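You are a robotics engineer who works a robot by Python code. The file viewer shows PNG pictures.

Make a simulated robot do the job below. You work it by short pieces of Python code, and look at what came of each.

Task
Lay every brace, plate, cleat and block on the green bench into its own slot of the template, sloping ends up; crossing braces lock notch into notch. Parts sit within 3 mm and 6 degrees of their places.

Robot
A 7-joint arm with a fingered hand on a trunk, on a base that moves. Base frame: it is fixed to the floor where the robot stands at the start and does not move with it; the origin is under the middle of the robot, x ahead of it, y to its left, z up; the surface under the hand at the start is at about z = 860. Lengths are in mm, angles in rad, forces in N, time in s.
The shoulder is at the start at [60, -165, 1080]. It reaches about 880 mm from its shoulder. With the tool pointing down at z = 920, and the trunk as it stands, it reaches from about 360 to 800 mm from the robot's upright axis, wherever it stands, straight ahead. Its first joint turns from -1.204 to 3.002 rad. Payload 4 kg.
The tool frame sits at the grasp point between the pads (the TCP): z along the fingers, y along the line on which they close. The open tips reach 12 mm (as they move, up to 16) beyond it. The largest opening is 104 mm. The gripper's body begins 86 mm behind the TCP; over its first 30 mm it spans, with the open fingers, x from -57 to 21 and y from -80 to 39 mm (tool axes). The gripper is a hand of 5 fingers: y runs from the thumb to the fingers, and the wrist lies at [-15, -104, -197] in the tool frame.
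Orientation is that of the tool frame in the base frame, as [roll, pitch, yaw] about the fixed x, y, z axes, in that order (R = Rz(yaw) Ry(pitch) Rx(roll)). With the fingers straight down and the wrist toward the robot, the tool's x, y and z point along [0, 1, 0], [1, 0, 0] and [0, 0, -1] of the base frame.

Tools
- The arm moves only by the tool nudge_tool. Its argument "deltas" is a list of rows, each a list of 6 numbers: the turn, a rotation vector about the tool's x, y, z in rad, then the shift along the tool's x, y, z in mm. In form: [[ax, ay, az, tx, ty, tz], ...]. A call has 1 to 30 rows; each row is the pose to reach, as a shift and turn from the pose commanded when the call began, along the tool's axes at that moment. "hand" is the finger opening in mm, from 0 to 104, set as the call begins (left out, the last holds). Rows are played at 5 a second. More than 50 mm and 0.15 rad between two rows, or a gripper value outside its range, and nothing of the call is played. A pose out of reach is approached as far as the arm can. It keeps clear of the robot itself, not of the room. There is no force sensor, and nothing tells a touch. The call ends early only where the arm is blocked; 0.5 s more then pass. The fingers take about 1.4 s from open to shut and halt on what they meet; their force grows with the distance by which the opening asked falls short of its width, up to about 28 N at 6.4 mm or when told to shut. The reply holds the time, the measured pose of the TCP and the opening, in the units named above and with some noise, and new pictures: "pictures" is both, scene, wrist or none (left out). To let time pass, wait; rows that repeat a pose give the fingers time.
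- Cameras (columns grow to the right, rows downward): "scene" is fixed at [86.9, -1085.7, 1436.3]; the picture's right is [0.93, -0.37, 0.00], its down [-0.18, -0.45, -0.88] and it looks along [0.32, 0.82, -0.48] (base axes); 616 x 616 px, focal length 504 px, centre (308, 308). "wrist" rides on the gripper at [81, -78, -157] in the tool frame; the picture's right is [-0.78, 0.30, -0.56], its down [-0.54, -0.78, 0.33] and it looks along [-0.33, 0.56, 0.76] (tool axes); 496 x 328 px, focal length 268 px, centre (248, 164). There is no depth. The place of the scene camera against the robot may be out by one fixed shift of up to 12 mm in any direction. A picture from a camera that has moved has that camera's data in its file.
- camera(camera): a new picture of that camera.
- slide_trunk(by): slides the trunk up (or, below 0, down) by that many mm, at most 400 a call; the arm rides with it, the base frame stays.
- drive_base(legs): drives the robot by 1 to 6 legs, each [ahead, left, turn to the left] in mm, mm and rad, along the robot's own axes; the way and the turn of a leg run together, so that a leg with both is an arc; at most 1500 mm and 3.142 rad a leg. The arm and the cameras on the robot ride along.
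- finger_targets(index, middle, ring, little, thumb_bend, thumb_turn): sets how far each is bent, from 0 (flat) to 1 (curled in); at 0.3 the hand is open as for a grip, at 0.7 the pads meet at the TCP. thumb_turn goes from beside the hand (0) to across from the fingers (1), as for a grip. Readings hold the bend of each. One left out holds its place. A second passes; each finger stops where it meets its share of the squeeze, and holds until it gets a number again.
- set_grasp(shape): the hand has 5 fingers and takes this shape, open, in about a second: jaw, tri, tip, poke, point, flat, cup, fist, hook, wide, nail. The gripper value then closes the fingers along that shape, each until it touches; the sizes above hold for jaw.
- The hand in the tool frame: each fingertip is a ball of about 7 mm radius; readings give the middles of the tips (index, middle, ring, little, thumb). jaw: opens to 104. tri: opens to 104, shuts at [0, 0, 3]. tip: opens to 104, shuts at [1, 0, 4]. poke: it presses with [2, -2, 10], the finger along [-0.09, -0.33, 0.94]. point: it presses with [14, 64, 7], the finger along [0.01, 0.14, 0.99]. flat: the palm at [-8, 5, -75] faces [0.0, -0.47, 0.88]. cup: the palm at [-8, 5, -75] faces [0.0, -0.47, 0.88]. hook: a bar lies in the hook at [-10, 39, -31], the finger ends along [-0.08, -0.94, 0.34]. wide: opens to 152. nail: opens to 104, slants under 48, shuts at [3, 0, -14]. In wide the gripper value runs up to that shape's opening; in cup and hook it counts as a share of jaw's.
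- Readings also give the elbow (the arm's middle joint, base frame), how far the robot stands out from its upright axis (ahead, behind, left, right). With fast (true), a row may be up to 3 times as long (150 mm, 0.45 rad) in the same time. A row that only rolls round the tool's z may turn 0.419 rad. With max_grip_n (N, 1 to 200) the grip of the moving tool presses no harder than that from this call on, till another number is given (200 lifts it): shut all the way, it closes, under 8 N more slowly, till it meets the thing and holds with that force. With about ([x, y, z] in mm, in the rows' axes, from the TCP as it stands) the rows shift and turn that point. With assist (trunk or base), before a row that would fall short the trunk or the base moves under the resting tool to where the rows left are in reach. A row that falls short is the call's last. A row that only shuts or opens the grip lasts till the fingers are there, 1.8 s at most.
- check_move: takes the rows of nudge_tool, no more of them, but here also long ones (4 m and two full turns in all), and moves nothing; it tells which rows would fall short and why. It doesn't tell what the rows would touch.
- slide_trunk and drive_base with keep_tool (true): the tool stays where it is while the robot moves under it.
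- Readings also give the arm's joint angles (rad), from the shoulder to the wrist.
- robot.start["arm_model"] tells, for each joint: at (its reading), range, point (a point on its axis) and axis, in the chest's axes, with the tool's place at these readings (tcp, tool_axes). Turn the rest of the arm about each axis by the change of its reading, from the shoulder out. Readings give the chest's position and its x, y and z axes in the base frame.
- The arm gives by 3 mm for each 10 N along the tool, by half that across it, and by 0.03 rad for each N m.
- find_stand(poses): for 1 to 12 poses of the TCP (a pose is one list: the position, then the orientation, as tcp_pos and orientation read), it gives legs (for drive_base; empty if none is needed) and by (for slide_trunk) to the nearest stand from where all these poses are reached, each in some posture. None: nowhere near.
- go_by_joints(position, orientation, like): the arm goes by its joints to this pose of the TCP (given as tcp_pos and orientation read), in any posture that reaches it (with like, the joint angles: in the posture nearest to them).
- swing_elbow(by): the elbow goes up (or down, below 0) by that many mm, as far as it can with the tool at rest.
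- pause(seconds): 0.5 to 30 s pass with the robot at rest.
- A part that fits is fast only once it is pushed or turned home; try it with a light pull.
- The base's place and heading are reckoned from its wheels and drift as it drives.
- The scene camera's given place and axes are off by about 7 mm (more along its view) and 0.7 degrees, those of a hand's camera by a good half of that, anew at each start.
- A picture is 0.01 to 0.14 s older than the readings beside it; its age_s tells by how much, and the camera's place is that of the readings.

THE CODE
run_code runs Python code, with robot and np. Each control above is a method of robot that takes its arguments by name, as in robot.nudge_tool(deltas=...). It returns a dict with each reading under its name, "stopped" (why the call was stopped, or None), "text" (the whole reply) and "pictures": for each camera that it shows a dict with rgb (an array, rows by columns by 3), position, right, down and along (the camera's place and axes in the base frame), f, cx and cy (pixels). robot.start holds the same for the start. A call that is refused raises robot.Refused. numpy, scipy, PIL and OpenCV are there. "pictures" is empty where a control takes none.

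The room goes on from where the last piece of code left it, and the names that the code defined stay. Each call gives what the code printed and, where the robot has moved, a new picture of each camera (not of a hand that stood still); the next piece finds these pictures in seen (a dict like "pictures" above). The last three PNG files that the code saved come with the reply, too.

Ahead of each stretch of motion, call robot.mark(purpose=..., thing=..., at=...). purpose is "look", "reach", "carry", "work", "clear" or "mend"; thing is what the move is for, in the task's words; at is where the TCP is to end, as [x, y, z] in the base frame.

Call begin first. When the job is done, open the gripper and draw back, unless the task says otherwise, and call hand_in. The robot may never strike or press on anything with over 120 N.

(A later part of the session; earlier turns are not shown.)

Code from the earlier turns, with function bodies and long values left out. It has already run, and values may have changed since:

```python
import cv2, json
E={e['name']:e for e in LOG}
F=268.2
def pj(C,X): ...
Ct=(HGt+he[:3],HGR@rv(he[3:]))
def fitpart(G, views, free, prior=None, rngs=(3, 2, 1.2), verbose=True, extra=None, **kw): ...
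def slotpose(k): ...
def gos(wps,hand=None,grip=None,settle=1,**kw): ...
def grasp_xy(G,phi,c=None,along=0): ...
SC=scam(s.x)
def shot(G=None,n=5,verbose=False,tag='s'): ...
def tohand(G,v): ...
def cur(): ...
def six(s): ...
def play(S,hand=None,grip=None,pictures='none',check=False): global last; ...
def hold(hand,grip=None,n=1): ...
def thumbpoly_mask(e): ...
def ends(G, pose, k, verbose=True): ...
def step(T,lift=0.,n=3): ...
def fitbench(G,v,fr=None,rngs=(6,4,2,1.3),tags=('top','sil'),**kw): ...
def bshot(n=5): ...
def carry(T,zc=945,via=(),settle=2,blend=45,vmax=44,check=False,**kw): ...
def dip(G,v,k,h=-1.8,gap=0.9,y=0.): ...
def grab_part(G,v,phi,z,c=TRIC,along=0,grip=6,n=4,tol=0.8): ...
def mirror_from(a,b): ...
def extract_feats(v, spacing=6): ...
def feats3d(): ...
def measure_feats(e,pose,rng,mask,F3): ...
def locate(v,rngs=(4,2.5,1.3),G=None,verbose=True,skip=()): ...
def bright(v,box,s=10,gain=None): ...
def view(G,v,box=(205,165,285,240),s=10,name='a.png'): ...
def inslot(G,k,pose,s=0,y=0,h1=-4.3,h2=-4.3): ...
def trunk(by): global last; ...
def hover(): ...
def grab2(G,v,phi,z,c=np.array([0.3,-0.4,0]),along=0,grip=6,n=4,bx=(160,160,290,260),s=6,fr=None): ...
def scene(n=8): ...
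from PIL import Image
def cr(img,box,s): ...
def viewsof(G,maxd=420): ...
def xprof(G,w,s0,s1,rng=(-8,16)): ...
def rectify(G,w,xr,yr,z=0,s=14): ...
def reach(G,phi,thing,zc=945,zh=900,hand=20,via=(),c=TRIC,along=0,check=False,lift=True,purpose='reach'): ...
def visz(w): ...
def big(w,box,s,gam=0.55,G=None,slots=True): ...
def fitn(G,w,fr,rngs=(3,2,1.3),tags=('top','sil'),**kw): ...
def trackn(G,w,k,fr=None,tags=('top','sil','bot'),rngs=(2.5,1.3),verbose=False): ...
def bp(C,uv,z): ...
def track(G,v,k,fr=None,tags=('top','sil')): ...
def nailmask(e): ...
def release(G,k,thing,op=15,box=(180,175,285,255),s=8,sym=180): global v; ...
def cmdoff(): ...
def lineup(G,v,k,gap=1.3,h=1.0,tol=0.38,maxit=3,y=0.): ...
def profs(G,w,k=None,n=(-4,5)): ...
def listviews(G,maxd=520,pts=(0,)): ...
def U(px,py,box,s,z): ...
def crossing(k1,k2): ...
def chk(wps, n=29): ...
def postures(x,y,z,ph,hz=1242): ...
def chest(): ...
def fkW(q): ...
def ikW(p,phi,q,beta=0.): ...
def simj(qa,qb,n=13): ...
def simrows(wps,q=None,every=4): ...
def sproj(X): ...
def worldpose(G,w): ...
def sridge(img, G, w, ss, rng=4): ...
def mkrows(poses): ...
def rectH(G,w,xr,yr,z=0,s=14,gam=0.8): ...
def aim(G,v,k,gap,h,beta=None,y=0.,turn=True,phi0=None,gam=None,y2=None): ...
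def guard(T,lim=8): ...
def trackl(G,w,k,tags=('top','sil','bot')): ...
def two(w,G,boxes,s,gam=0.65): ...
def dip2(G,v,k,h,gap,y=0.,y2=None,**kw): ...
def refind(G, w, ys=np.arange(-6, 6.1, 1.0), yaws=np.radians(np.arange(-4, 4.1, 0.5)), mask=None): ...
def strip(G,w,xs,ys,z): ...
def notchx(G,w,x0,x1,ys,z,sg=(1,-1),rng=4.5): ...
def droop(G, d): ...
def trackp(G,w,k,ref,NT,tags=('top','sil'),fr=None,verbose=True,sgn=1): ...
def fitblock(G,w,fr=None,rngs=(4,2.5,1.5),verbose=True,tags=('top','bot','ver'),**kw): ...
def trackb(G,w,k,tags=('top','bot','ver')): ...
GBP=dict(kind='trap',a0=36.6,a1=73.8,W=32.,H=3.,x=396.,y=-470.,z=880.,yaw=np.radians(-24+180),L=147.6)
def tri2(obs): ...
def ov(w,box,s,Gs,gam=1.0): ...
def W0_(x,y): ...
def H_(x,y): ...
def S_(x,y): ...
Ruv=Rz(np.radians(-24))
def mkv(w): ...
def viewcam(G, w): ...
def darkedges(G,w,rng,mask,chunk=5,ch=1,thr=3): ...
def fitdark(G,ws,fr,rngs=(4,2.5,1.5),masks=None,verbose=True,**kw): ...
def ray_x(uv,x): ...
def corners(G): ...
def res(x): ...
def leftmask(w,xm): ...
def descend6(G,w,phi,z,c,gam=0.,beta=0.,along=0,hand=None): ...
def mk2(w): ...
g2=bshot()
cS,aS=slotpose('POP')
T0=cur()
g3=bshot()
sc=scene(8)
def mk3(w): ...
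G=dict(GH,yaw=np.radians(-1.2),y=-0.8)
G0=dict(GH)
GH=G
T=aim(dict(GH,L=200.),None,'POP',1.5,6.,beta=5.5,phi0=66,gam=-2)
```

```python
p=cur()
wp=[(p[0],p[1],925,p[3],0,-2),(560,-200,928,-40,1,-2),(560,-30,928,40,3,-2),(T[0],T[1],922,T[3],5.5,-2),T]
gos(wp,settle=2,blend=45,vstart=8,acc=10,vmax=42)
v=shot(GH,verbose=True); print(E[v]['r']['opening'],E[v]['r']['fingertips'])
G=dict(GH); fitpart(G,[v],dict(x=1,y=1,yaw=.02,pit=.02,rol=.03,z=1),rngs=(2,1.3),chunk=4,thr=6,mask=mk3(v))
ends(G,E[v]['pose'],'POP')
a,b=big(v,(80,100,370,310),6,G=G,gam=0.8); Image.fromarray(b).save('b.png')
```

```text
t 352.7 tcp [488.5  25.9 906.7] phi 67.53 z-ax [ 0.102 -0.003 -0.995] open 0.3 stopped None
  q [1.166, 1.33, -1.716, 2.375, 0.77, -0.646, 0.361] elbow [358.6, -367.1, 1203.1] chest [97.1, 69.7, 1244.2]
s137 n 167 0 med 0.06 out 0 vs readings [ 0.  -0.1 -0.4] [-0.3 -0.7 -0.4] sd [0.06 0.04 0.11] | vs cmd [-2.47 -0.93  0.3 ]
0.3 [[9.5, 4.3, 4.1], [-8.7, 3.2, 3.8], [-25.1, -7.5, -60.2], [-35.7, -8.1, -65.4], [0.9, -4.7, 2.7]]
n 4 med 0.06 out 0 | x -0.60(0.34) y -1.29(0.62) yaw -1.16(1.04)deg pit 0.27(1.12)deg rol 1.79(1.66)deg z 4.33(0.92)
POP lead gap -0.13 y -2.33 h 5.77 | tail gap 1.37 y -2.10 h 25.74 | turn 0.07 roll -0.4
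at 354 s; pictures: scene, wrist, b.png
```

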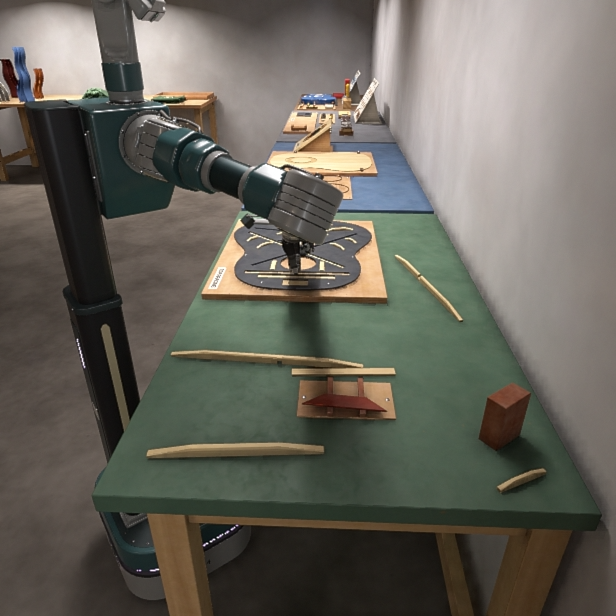

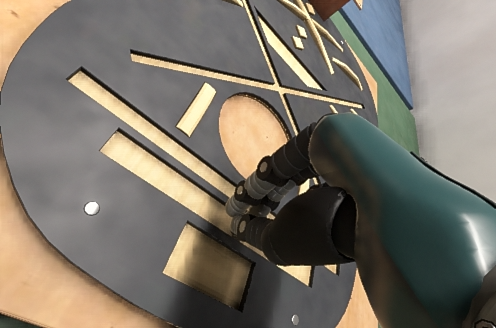

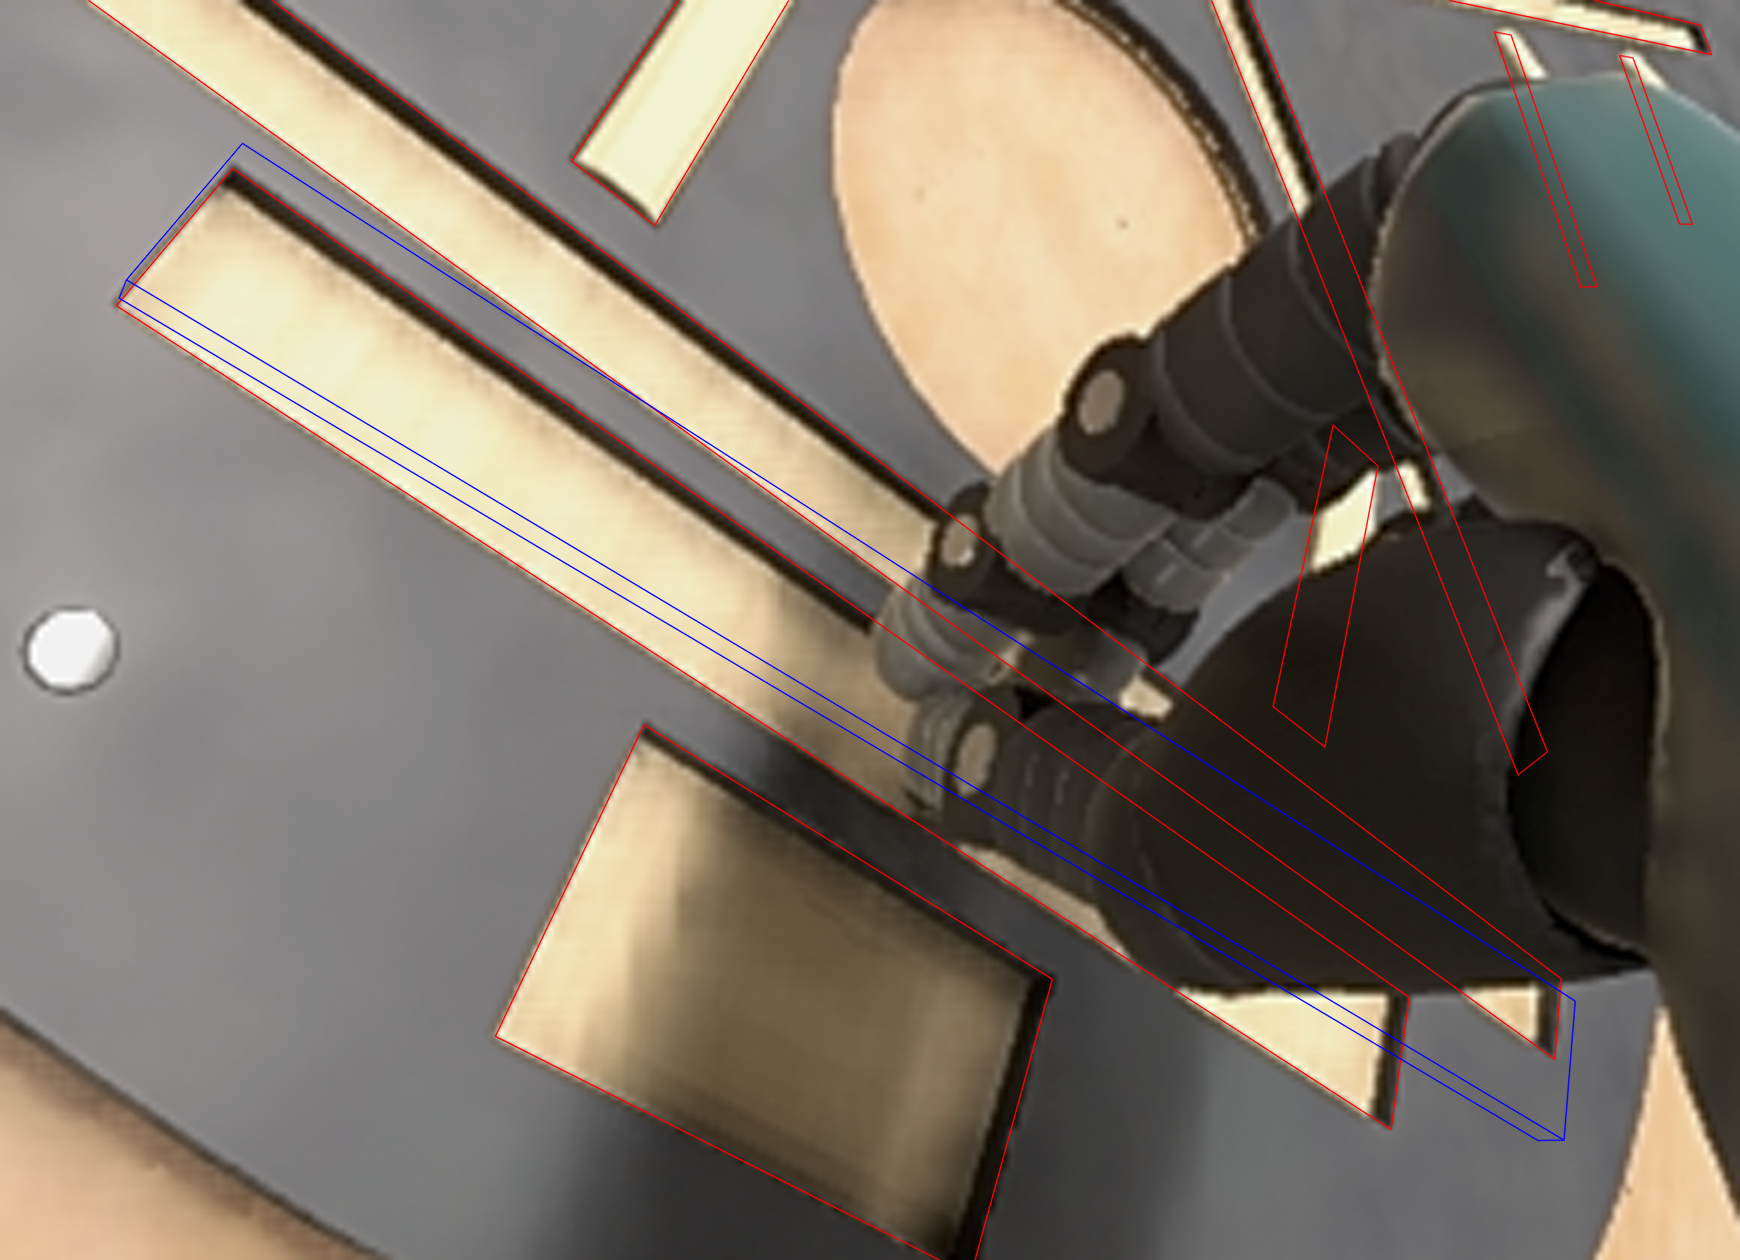

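```python
for k in('g124','g125','g126','g134','g135','g136'):
    e=E[k]; print(k,np.round(e['pose'][0],2),e['r']['tcp_pos'],np.round(e['cmd'][0],1),e['r']['opening'],[e['r']['fingertips'][i] for i in(0,1,4)],e['r']['bend'])
def balls(k,box,s,gam=0.6):
    im=(255*(cr(E[k]['pic']['rgb'],box,s)/255.)**gam).astype(np.uint8).copy()
    for i,rr in((0,7),(1,7),(4,8)):
        c=np.array(E[k]['r']['fingertips'][i]); dep=(c-Ct[0])@Ct[1][:,2]; u=(pj(Ct,c)-box[:2])*s
        cv2.circle(im,tuple(map(int,u)),int(rr*F/dep*s),(0,255,255),1); cv2.circle(im,tuple(map(int,u)),2,(0,255,255),-1)
    return im
bx=(212,160,292,270)
Image.fromarray(np.hstack([balls(k,bx,11) for k in('g124','g125')])).save('a.png')
Image.fromarray(np.hstack([balls(k,bx,11) for k in('g134','g136')])).save('b.png')
sc=scene(8); Image.fromarray(cr(sc['rgb'],(270,345,415,425),12)).save('c.png')
```

```text
g124 [ 399.42 -466.58  880.25] [399.5, -467.5, 880.1] [ 401.3 -466.9  881.6] 39.6 [[9.0, 27.9, 5.0], [-8.8, 26.9, 3.3], [-0.3, -29.0, 3.3]] [0.54, 0.54, 0.95, 0.96, 0.55, 1.0]
g125 [ 399.8  -466.32  880.62] [400.9, -467.0, 880.4] [ 401.3 -466.9  881.6] 27.0 [[8.0, 20.7, 4.2], [-8.9, 20.2, 4.5], [-0.5, -21.4, 2.8]] [0.59, 0.6, 0.99, 1.0, 0.6, 1.0]
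g126 [ 399.07 -465.7   892.36] [399.2, -466.4, 892.6] [ 401.3 -466.9  893.6] 16.0 [[9.2, 14.1, 3.6], [-9.1, 12.4, 3.1], [-0.1, -13.1, 2.2]] [0.64, 0.66, 0.97, 0.98, 0.64, 1.0]
g134 [ 421.01 -420.86  878.68] [422.0, -421.6, 878.8] [ 421.3 -422.2  879. ] 25.1 [[9.2, 19.7, 4.2], [-9.0, 19.6, 3.9], [0.6, -21.2, 2.8]] [0.6, 0.6, 0.95, 0.96, 0.61, 1.0]
g135 [ 421.22 -420.67  878.65] [422.2, -421.4, 878.7] [ 421.3 -422.2  879. ] 16.5 [[8.4, 14.6, 4.2], [-8.6, 15.1, 4.7], [0.2, -16.1, 2.5]] [0.64, 0.64, 0.99, 1.0, 0.63, 1.0]
g136 [ 420.05 -423.1   896.23] [421.4, -423.7, 895.3] [ 421.3 -422.2  897. ] 16.4 [[8.4, 14.6, 4.2], [-9.2, 14.2, 3.7], [1.0, -15.5, 3.2]] [0.64, 0.64, 0.99, 1.0, 0.63, 1.0]
at 359 s; pictures: a.png, b.png, c.png
```

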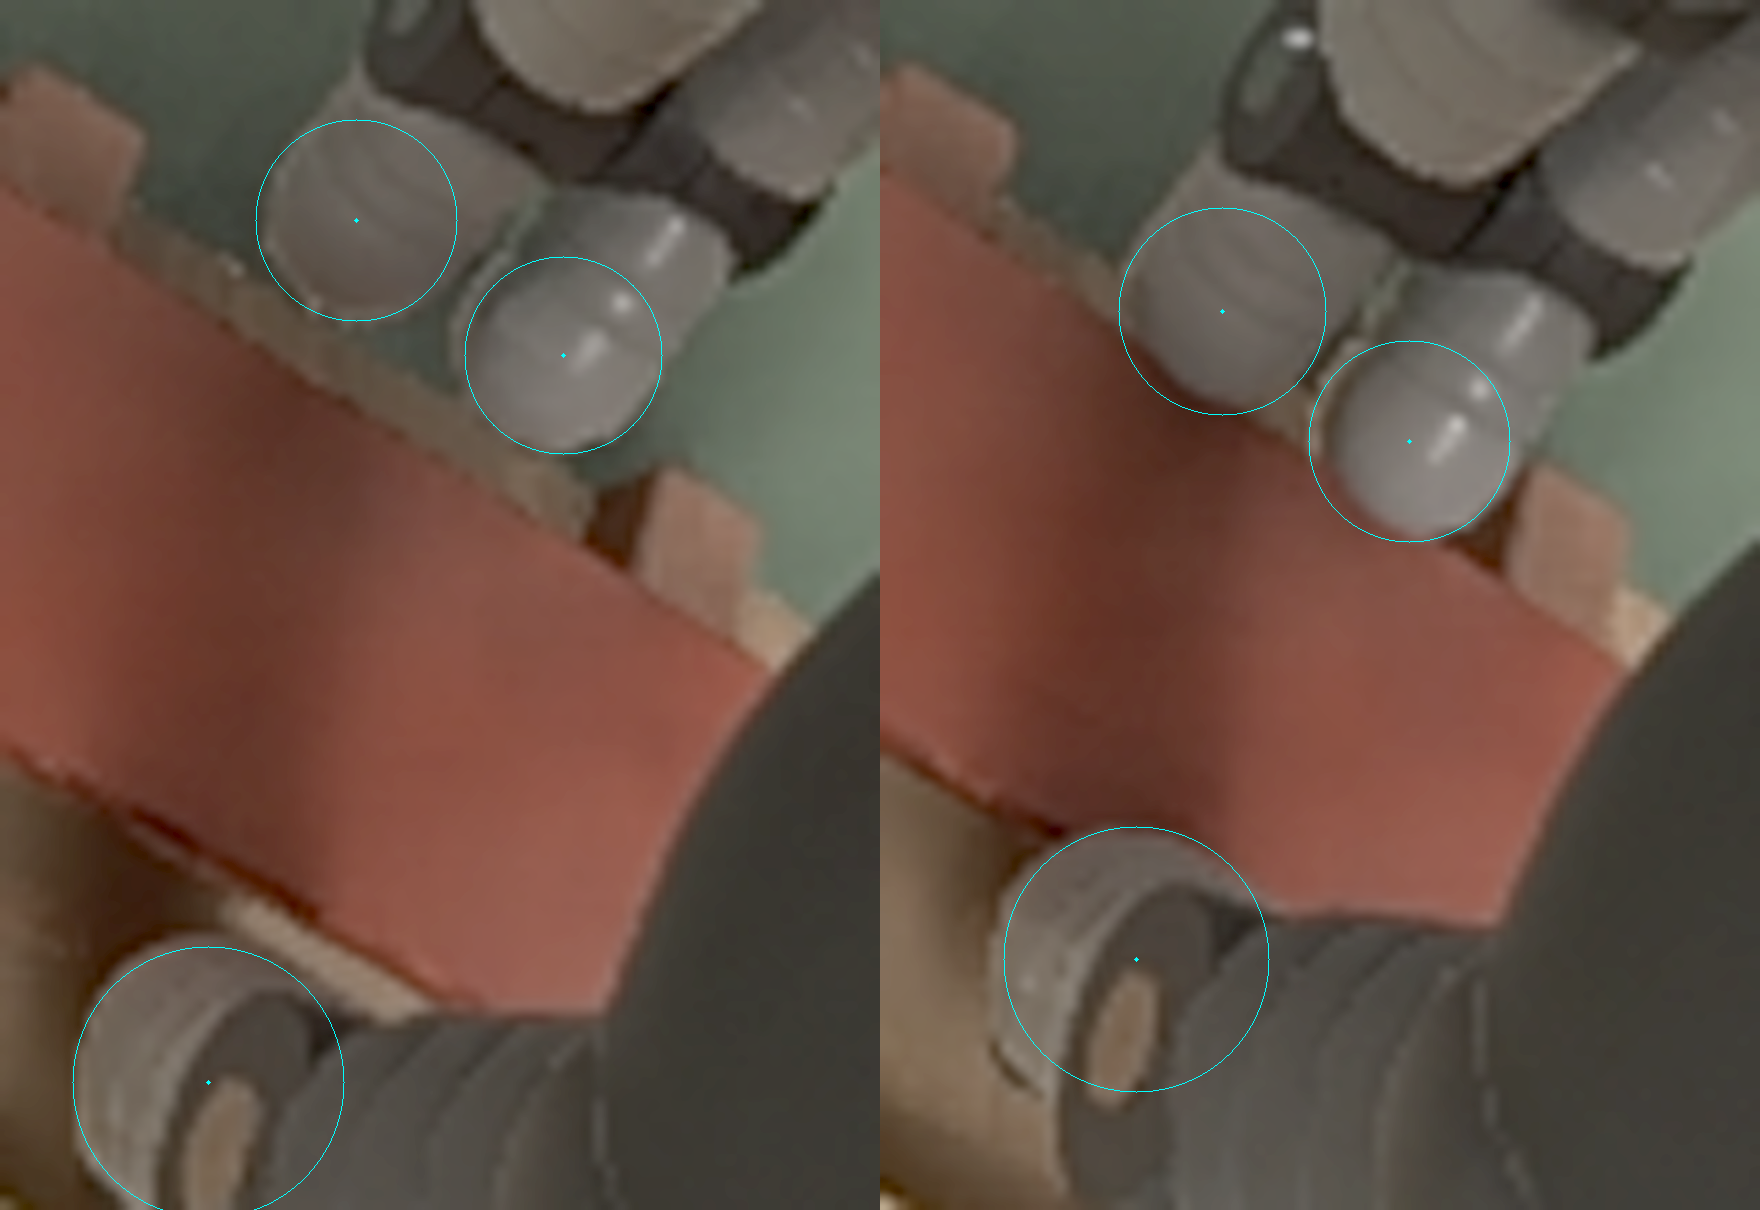

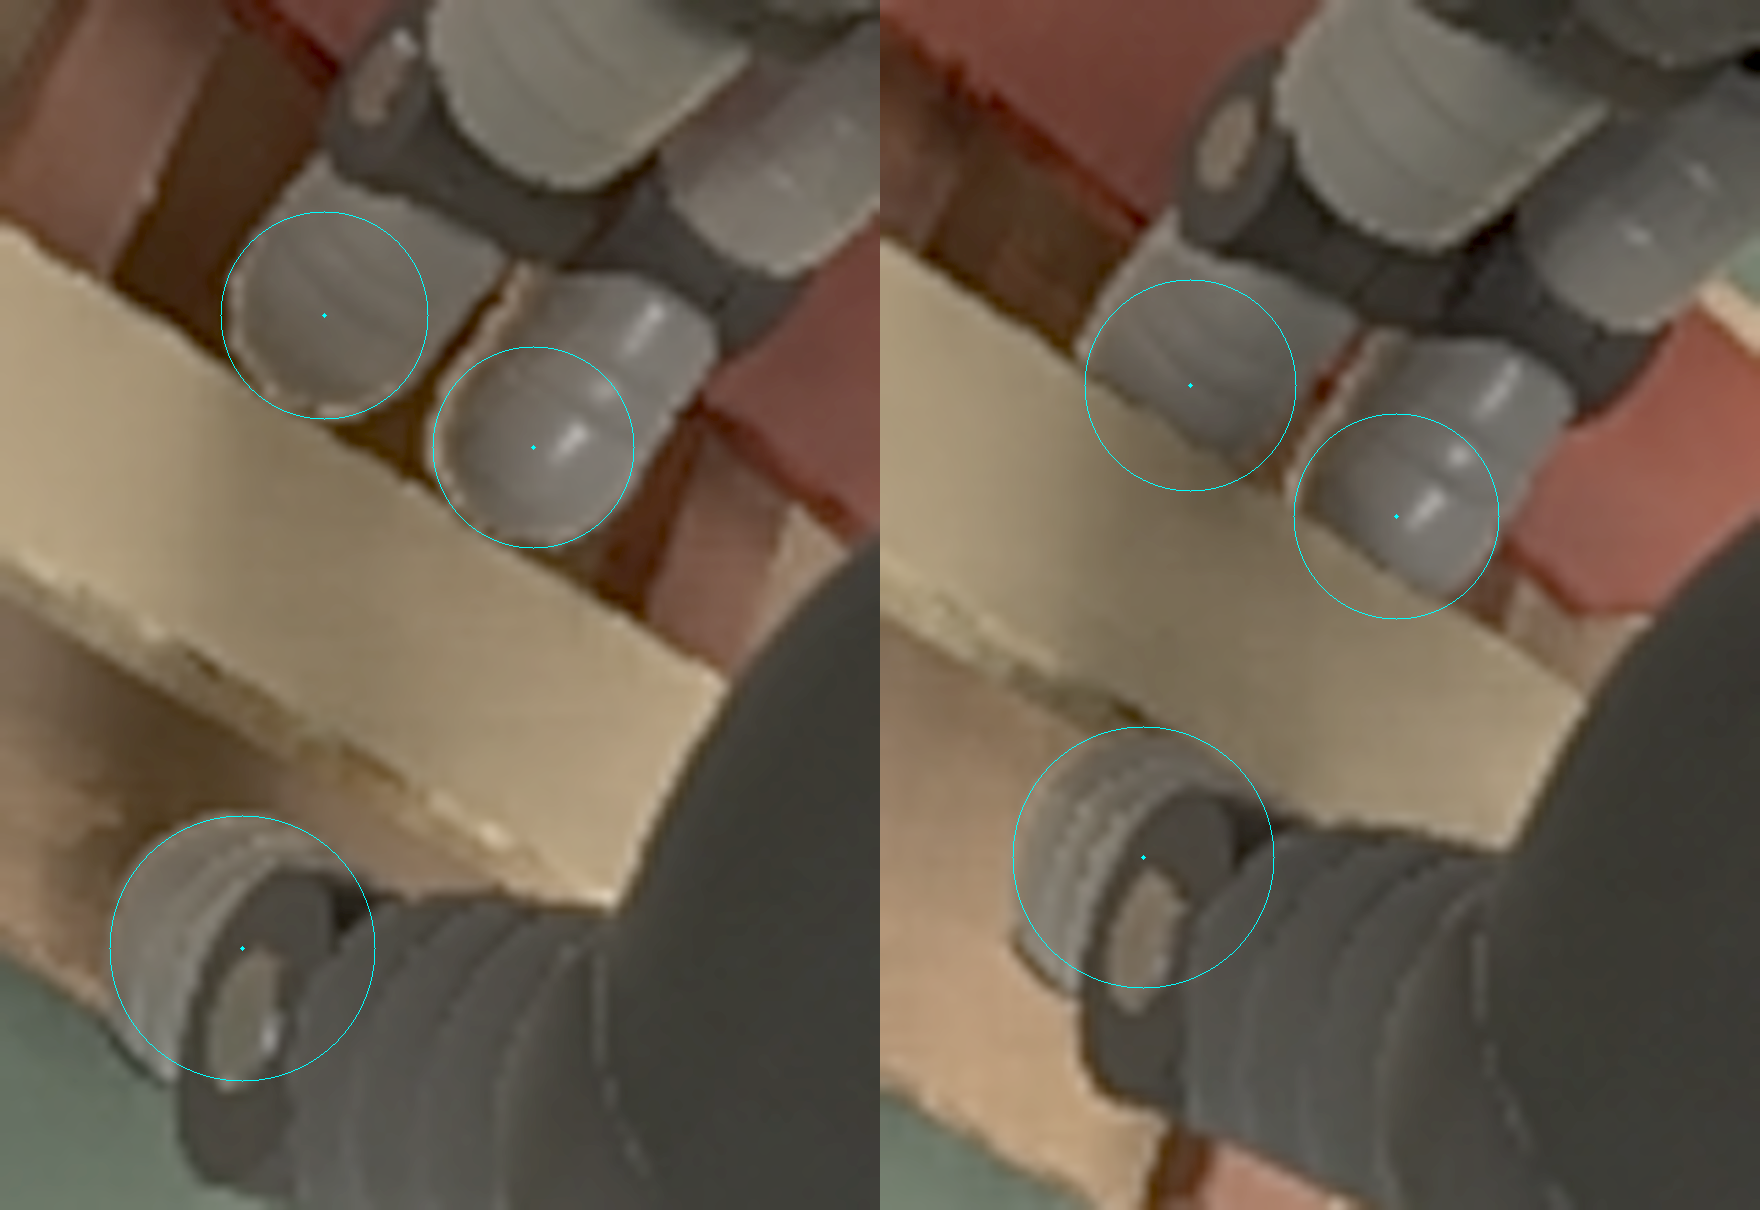

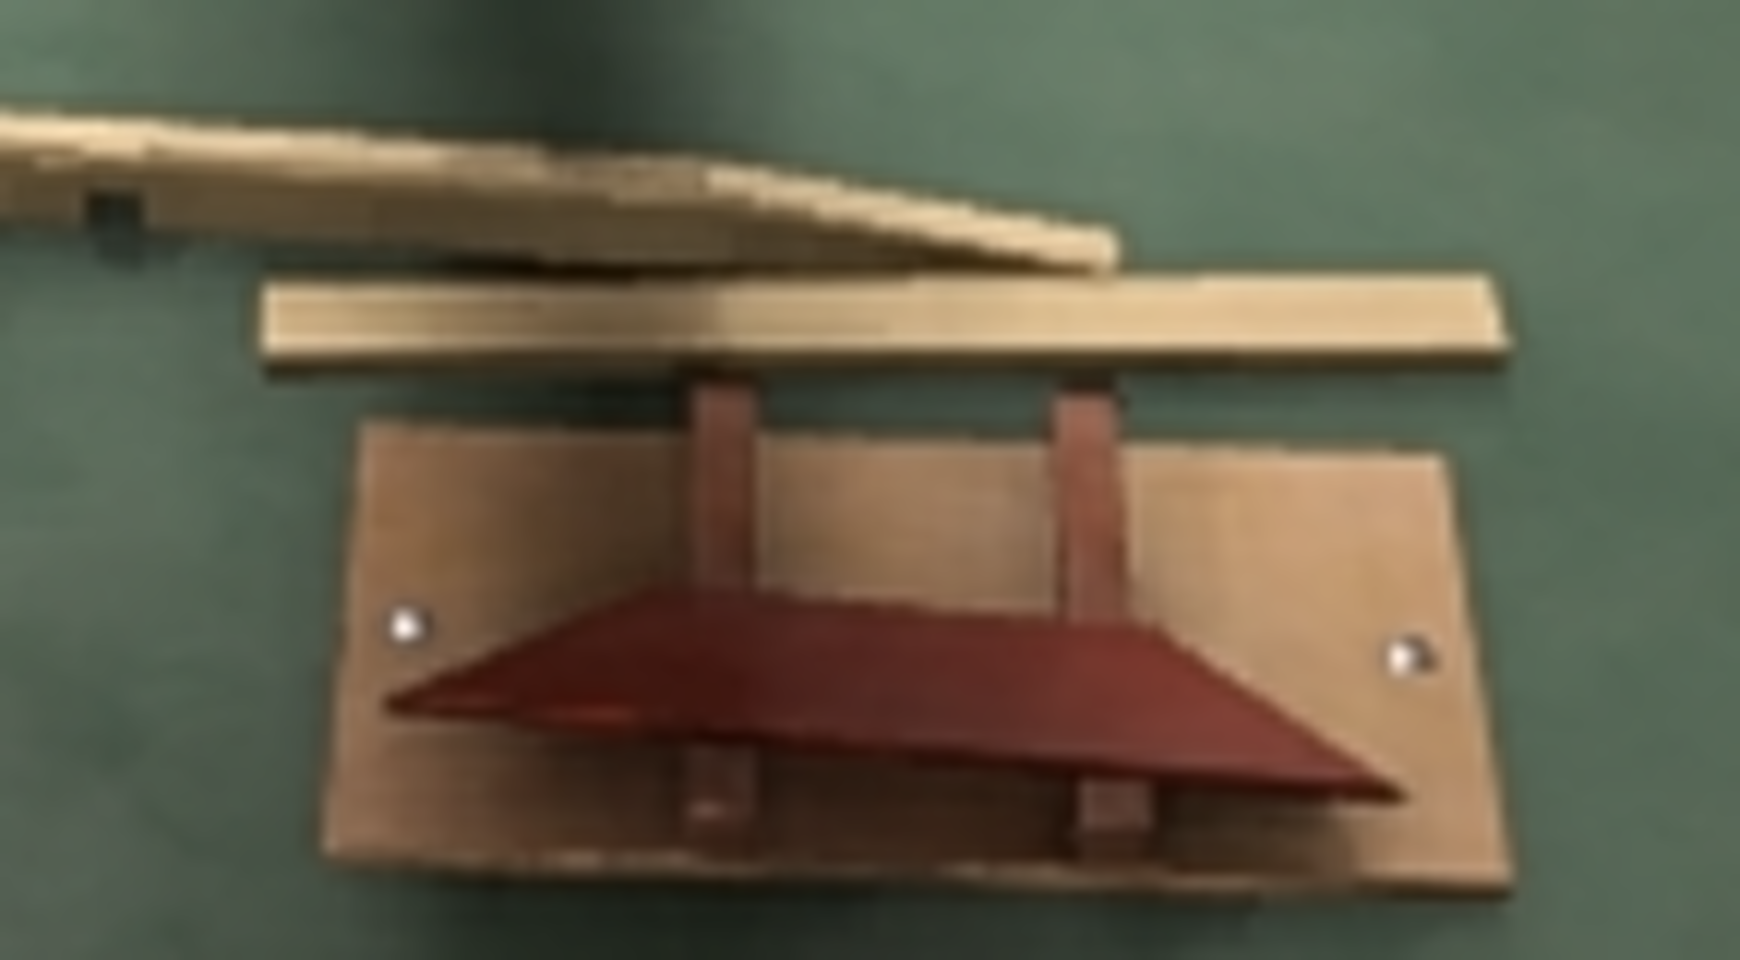

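```python
def sunp(uv,z):
    d=SC['along']+SC['right']*(uv[0]-SC['cx'])/SC['f']+SC['down']*(uv[1]-SC['cy'])/SC['f']; return SC['position']+d*(z-SC['position'][2])/d[2]
UV=lambda X: np.round(Ruv.T@(X-[410,-450,0]),1)
for n,(x,y),z in (('popLf',(265,284),865.2),('popLn',(262,354),865.2),('popRf',(1489,276),865.2),('popRn',(1512,349),865.2),('xbEnd',(1117,268),860.4),('xbNotch',(113,225),860.4),('baseLf',(362,427),863.4),('baseRf',(1444,457),863.4),('railL',(725,385),873.4),('railR',(1085,395),873.4),('bpL',(386,703),876.3),('bpR',(1407,793),876.3)):
    X=sunp((270+x/12,345+y/12),z); print(n,np.round(X,1),UV(X))
GBP.update(x=399.5,y=-465.5,yaw=np.radians(150.5),z=873.4,H=3.); fitdark(GBP,['g136'],dict(x=4,y=4,yaw=.06),rngs=(6,4,2,1.5))
Image.fromarray(ov('g136',(150,80,330,260),8,[GBP],0.8)).save('b.png'); print(UV(np.array([GBP['x'],GBP['y'],0])))
r=robot.camera(camera='wrist'); print(r['time'],r['opening'],r['bend'])
```

```text
popLf [ 351.  -327.4  865.2] [-103.7   88.   865.2]
popLn [ 344.1 -345.2  865.2] [-102.9   69.   865.2]
popRf [ 538.  -398.8  865.2] [ 96.1  98.8 865.2]
popRn [ 531.3 -417.6  865.2] [ 97.6  78.9 865.2]
xbEnd [ 485.7 -368.6  860.4] [ 36.  105.2 860.4]
xbNotch [ 335.4 -296.1  860.4] [-130.8  110.2  860.4]
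baseLf [ 353.  -366.8  863.4] [-85.9  52.8 863.4]
baseRf [ 508.3 -436.4  863.4] [ 84.3  52.4 863.4]
railL [ 405.3 -390.   873.4] [-28.8  52.9 873.4]
railR [ 456.6 -413.   873.4] [ 27.6  52.7 873.4]
bpL [ 327.  -445.5  876.3] [-77.7 -29.6 876.3]
bpR [ 455.1 -517.2  876.3] [ 68.5 -43.1 876.3]
n 26 med 0.07 sides [ 2  0 14 10] x 398.42(0.16) y -466.56(0.14) yaw 150.81(0.19)
[ -3.8 -19.8   0. ]
Traceback (most recent call last):
  File "code254", line 9, in <module>
    r=robot.camera(camera='wrist'); print(r['time'],r['opening'],r['bend'])
                                          ~^^^^^^^^
KeyError: 'time'
at 361 s; pictures: b.png
```

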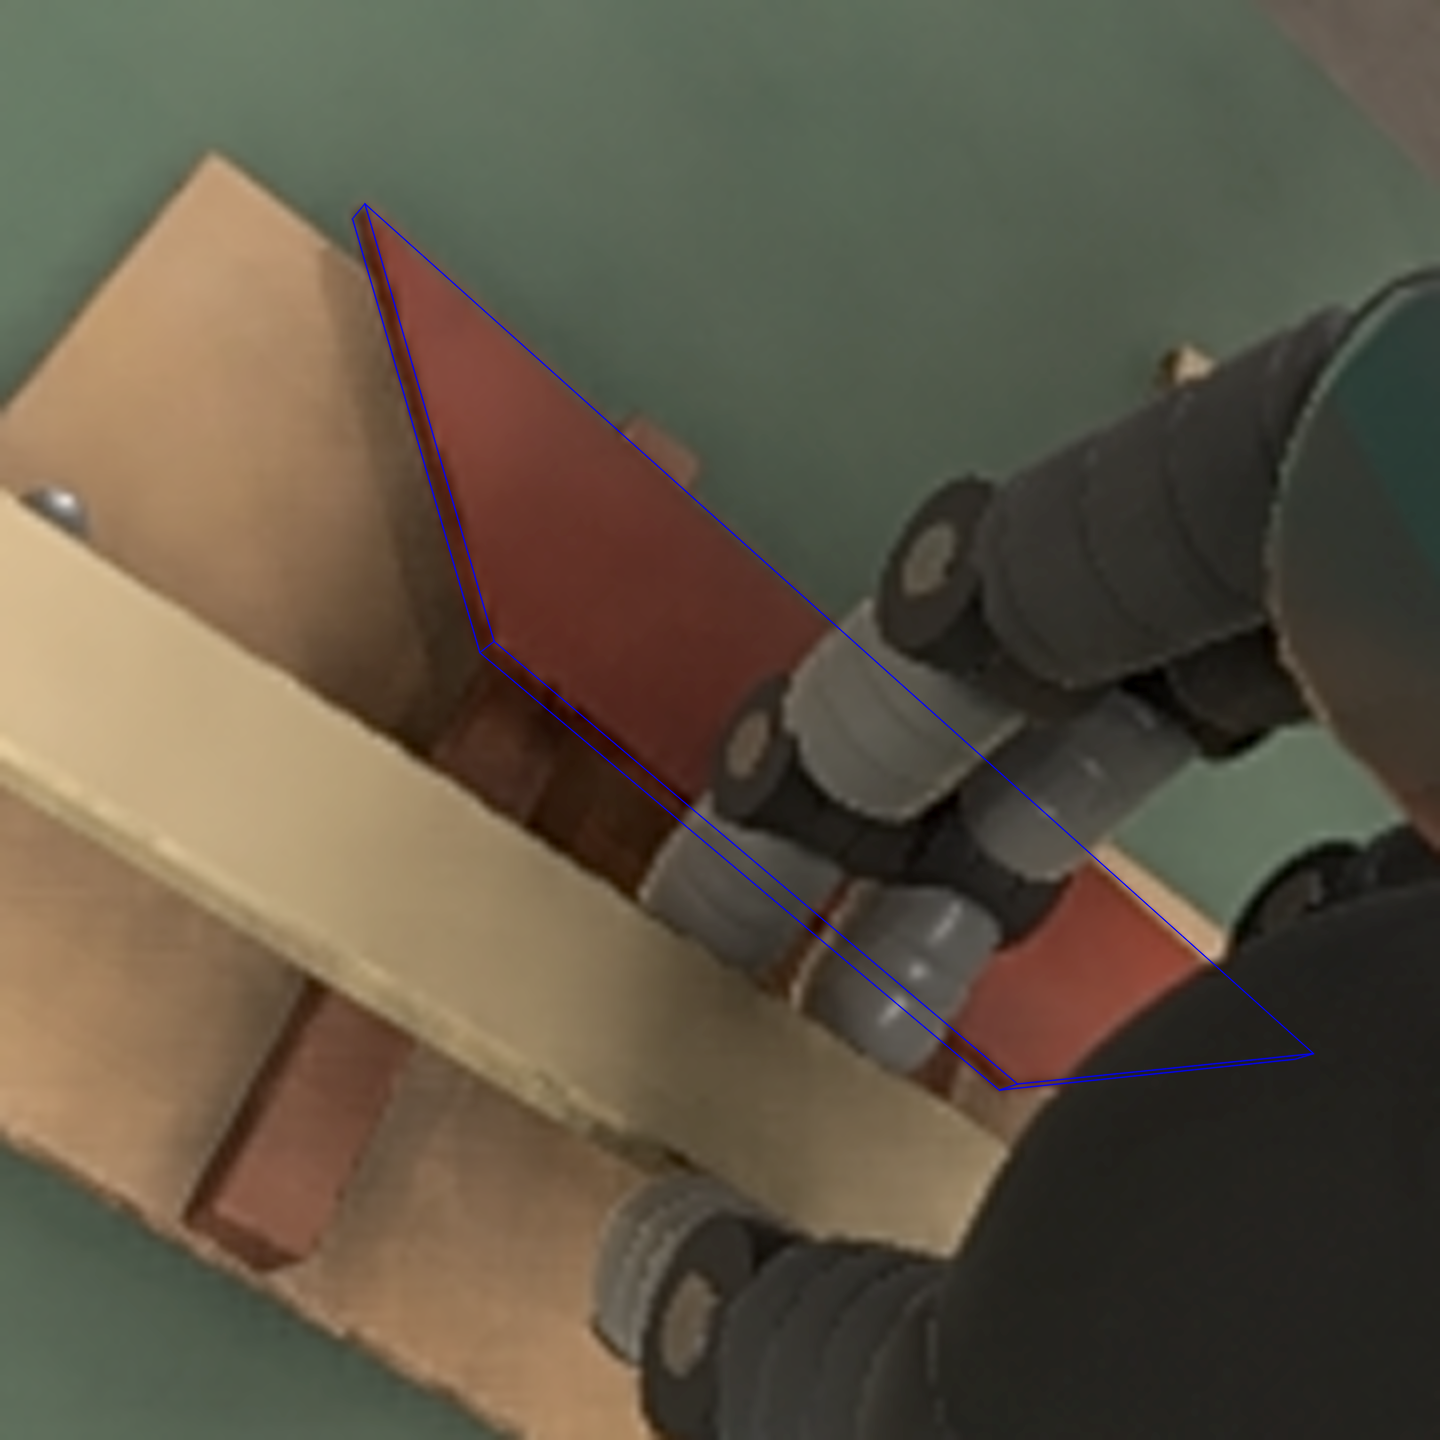

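```python
phi=np.degrees(GBP['yaw'])-270; gx,gy=grasp_xy(GBP,phi,np.array([0,-0.5,0])); p=cur()
robot.mark(purpose='reach',thing='bridge plate',at=[float(gx),float(gy),878.])
wp=[(p[0]+10,p[1]-5,930,p[3]-5,3,-2),(560,-30,935,40,1,-2),(560,-200,935,-40,0,-2),(gx+15,gy+25,922,phi+7,0,-1.9),(gx,gy,910,phi,0,-1.9),(gx,gy,893,phi,0,-1.9)]
gos(wp,hand=39,blend=40,vmax=48,acc=16,vstart=10)
vBP=hover(); print(E[vBP]['r']['fingertips'])
G=dict(GBP); fitdark(G,[vBP],dict(x=3,y=3,yaw=.03,z=3)); fitdark(GBP,[vBP],dict(x=3,y=3,yaw=.03))
Image.fromarray(ov(vBP,(0,100,380,328),5,[GBP],0.8)).save('b.png')
```

```text
t 368.0 tcp [ 396.  -468.1  893.7] phi -119.11 z-ax [-0.015 -0.029 -0.999] open 37.7 stopped None
  q [1.121, 1.923, -1.77, 1.946, 1.018, -1.47, 2.538] elbow [182.3, -411.8, 1277.2] chest [96.6, 67.2, 1241.2]
offset [-2.5 -0.5  0.3]
[[7.9, 26.9, 4.8], [-8.5, 26.0, 3.6], [-24.6, -7.4, -55.2], [-35.8, -7.8, -61.5], [0.1, -27.9, 3.0]]
n 39 med 0.21 sides [ 9  0 17 13] x 399.88(0.26) y -465.73(0.20) yaw 149.94(0.14) z 875.16(0.54)
n 40 med 0.14 sides [ 9  0 18 13] x 399.10(0.15) y -466.26(0.10) yaw 150.13(0.14)
at 368 s; pictures: scene, wrist, b.png
```

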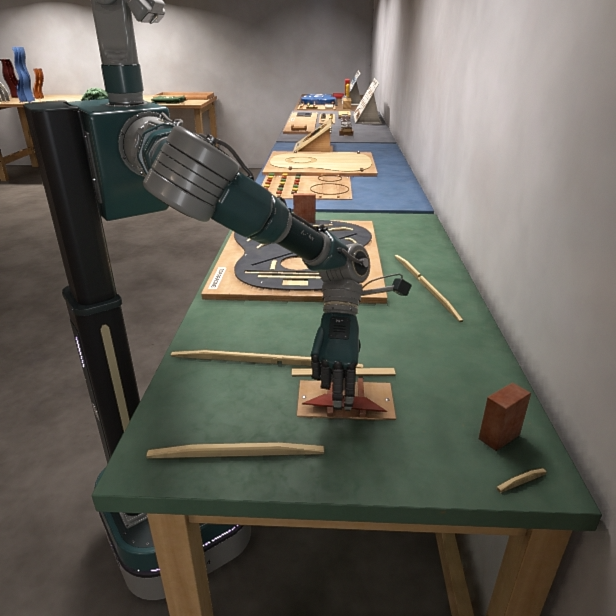

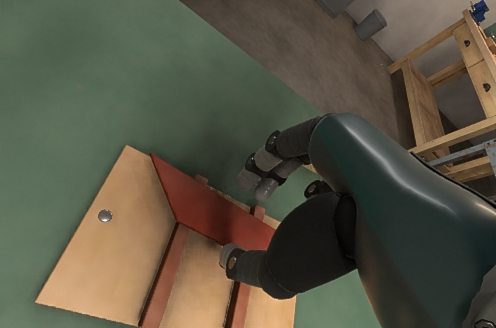

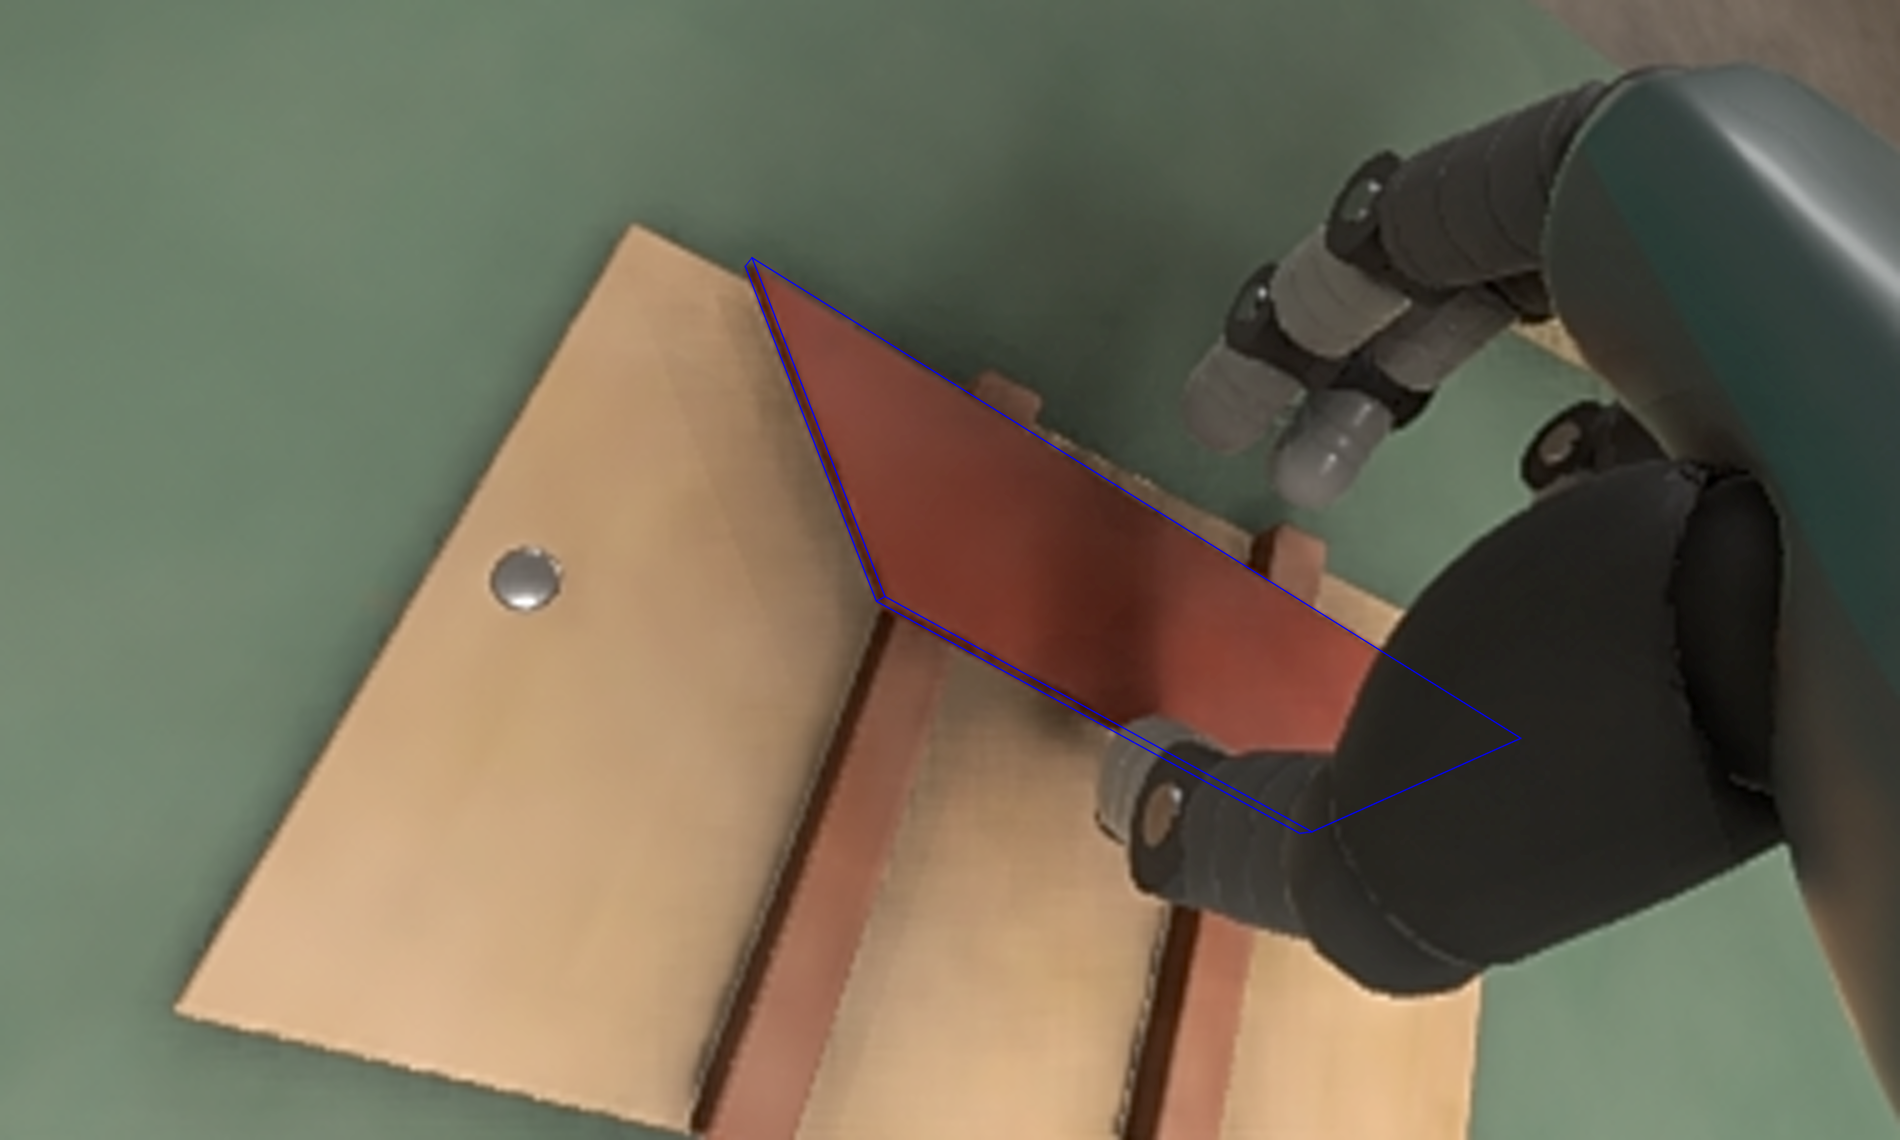

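```python
_darkedges=darkedges
def darkedges(G,w,rng,mask,chunk=5,ch=1,thr=3):
    if ch=='red':
        rgb=E[w]['pic']['rgb'].astype(float); E['_r']=dict(E[w],pic=dict(rgb=(1.5*rgb[...,1]-0.8*rgb[...,0])[...,None])); o=_darkedges(G,'_r',rng,mask,chunk,0,thr); del E['_r']; return o
    return _darkedges(G,w,rng,mask,chunk,ch,thr)
G=dict(GBP); fitdark(G,[vBP],dict(x=3,y=3,yaw=.03,z=3),ch='red'); fitdark(GBP,[vBP],dict(x=3,y=3,yaw=.03),ch='red')
phi=np.degrees(GBP['yaw'])-270
descend6(GBP,vBP,phi,877.6,np.array([0,-0.6,0]),gam=-1.9)
g=bshot(); print(E[g]['pose'][0],E[g]['r']['fingertips'])
GH=tohand(GBP,g); print({k:round(float(GH[k]),3) for k in('x','y','z','yaw','pit','rol')})
for w in('g124',g):
    for ch in(1,'red'):
        G=tohand(dict(GBP,x=399.87,y=-465.79,yaw=np.radians(155.22)) if w=='g124' else GBP,w); fitdark(G,[w],dict(x=2,y=2,yaw=.02,z=3),ch=ch)
fitdark(GH,[g],dict(x=2,y=2,yaw=.02),ch='red')
Image.fromarray(ov(g,(130,130,310,280),8,[GH],0.8)).save('b.png')
```

```text
n 46 med 0.16 sides [ 9  0 24 13] x 399.11(0.16) y -465.92(0.16) yaw 150.31(0.09) z 874.12(0.43)
n 47 med 0.10 sides [ 9  0 25 13] x 398.89(0.08) y -466.17(0.07) yaw 150.28(0.08)
t 368.7 tcp [ 400.4 -467.9  880.1] phi -119.62 z-ax [-0.02  -0.029 -0.999] open 37.7 stopped None
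  q [1.112, 1.885, -1.796, 1.915, 1.019, -1.445, 2.567] elbow [195.3, -414.5, 1272.4] chest [96.9, 67.1, 1241.2]
[ 400.05628504 -466.96323792  880.10369973] [[7.9, 26.9, 4.8], [-8.5, 26.0, 3.6], [-24.6, -7.4, -55.2], [-35.8, -7.8, -61.5], [0.1, -27.9, 3.0]]
{'x': -1.387, 'y': -0.338, 'z': 6.699, 'yaw': 3.14, 'pit': 0.002, 'rol': -0.034}
n 35 med 0.09 sides [ 6  0 15 14] x -0.67(0.10) y -1.07(0.20) yaw -179.85(0.09) z 6.45(0.41)
n 43 med 0.11 sides [ 9  0 20 14] x -0.82(0.10) y -0.59(0.23) yaw -179.82(0.08) z 7.29(0.45)
n 27 med 0.06 sides [ 6  0  7 14] x -1.46(0.20) y -0.38(0.32) yaw 180.06(0.14) z 5.51(0.80)
n 35 med 0.15 sides [ 8  0 13 14] x -1.39(0.14) y -0.19(0.28) yaw 180.33(0.17) z 5.20(0.74)
n 36 med 0.15 sides [ 8  0 15 13] x -1.59(0.10) y 0.36(0.10) yaw 180.09(0.11)
at 369 s; pictures: scene, wrist, b.png
```

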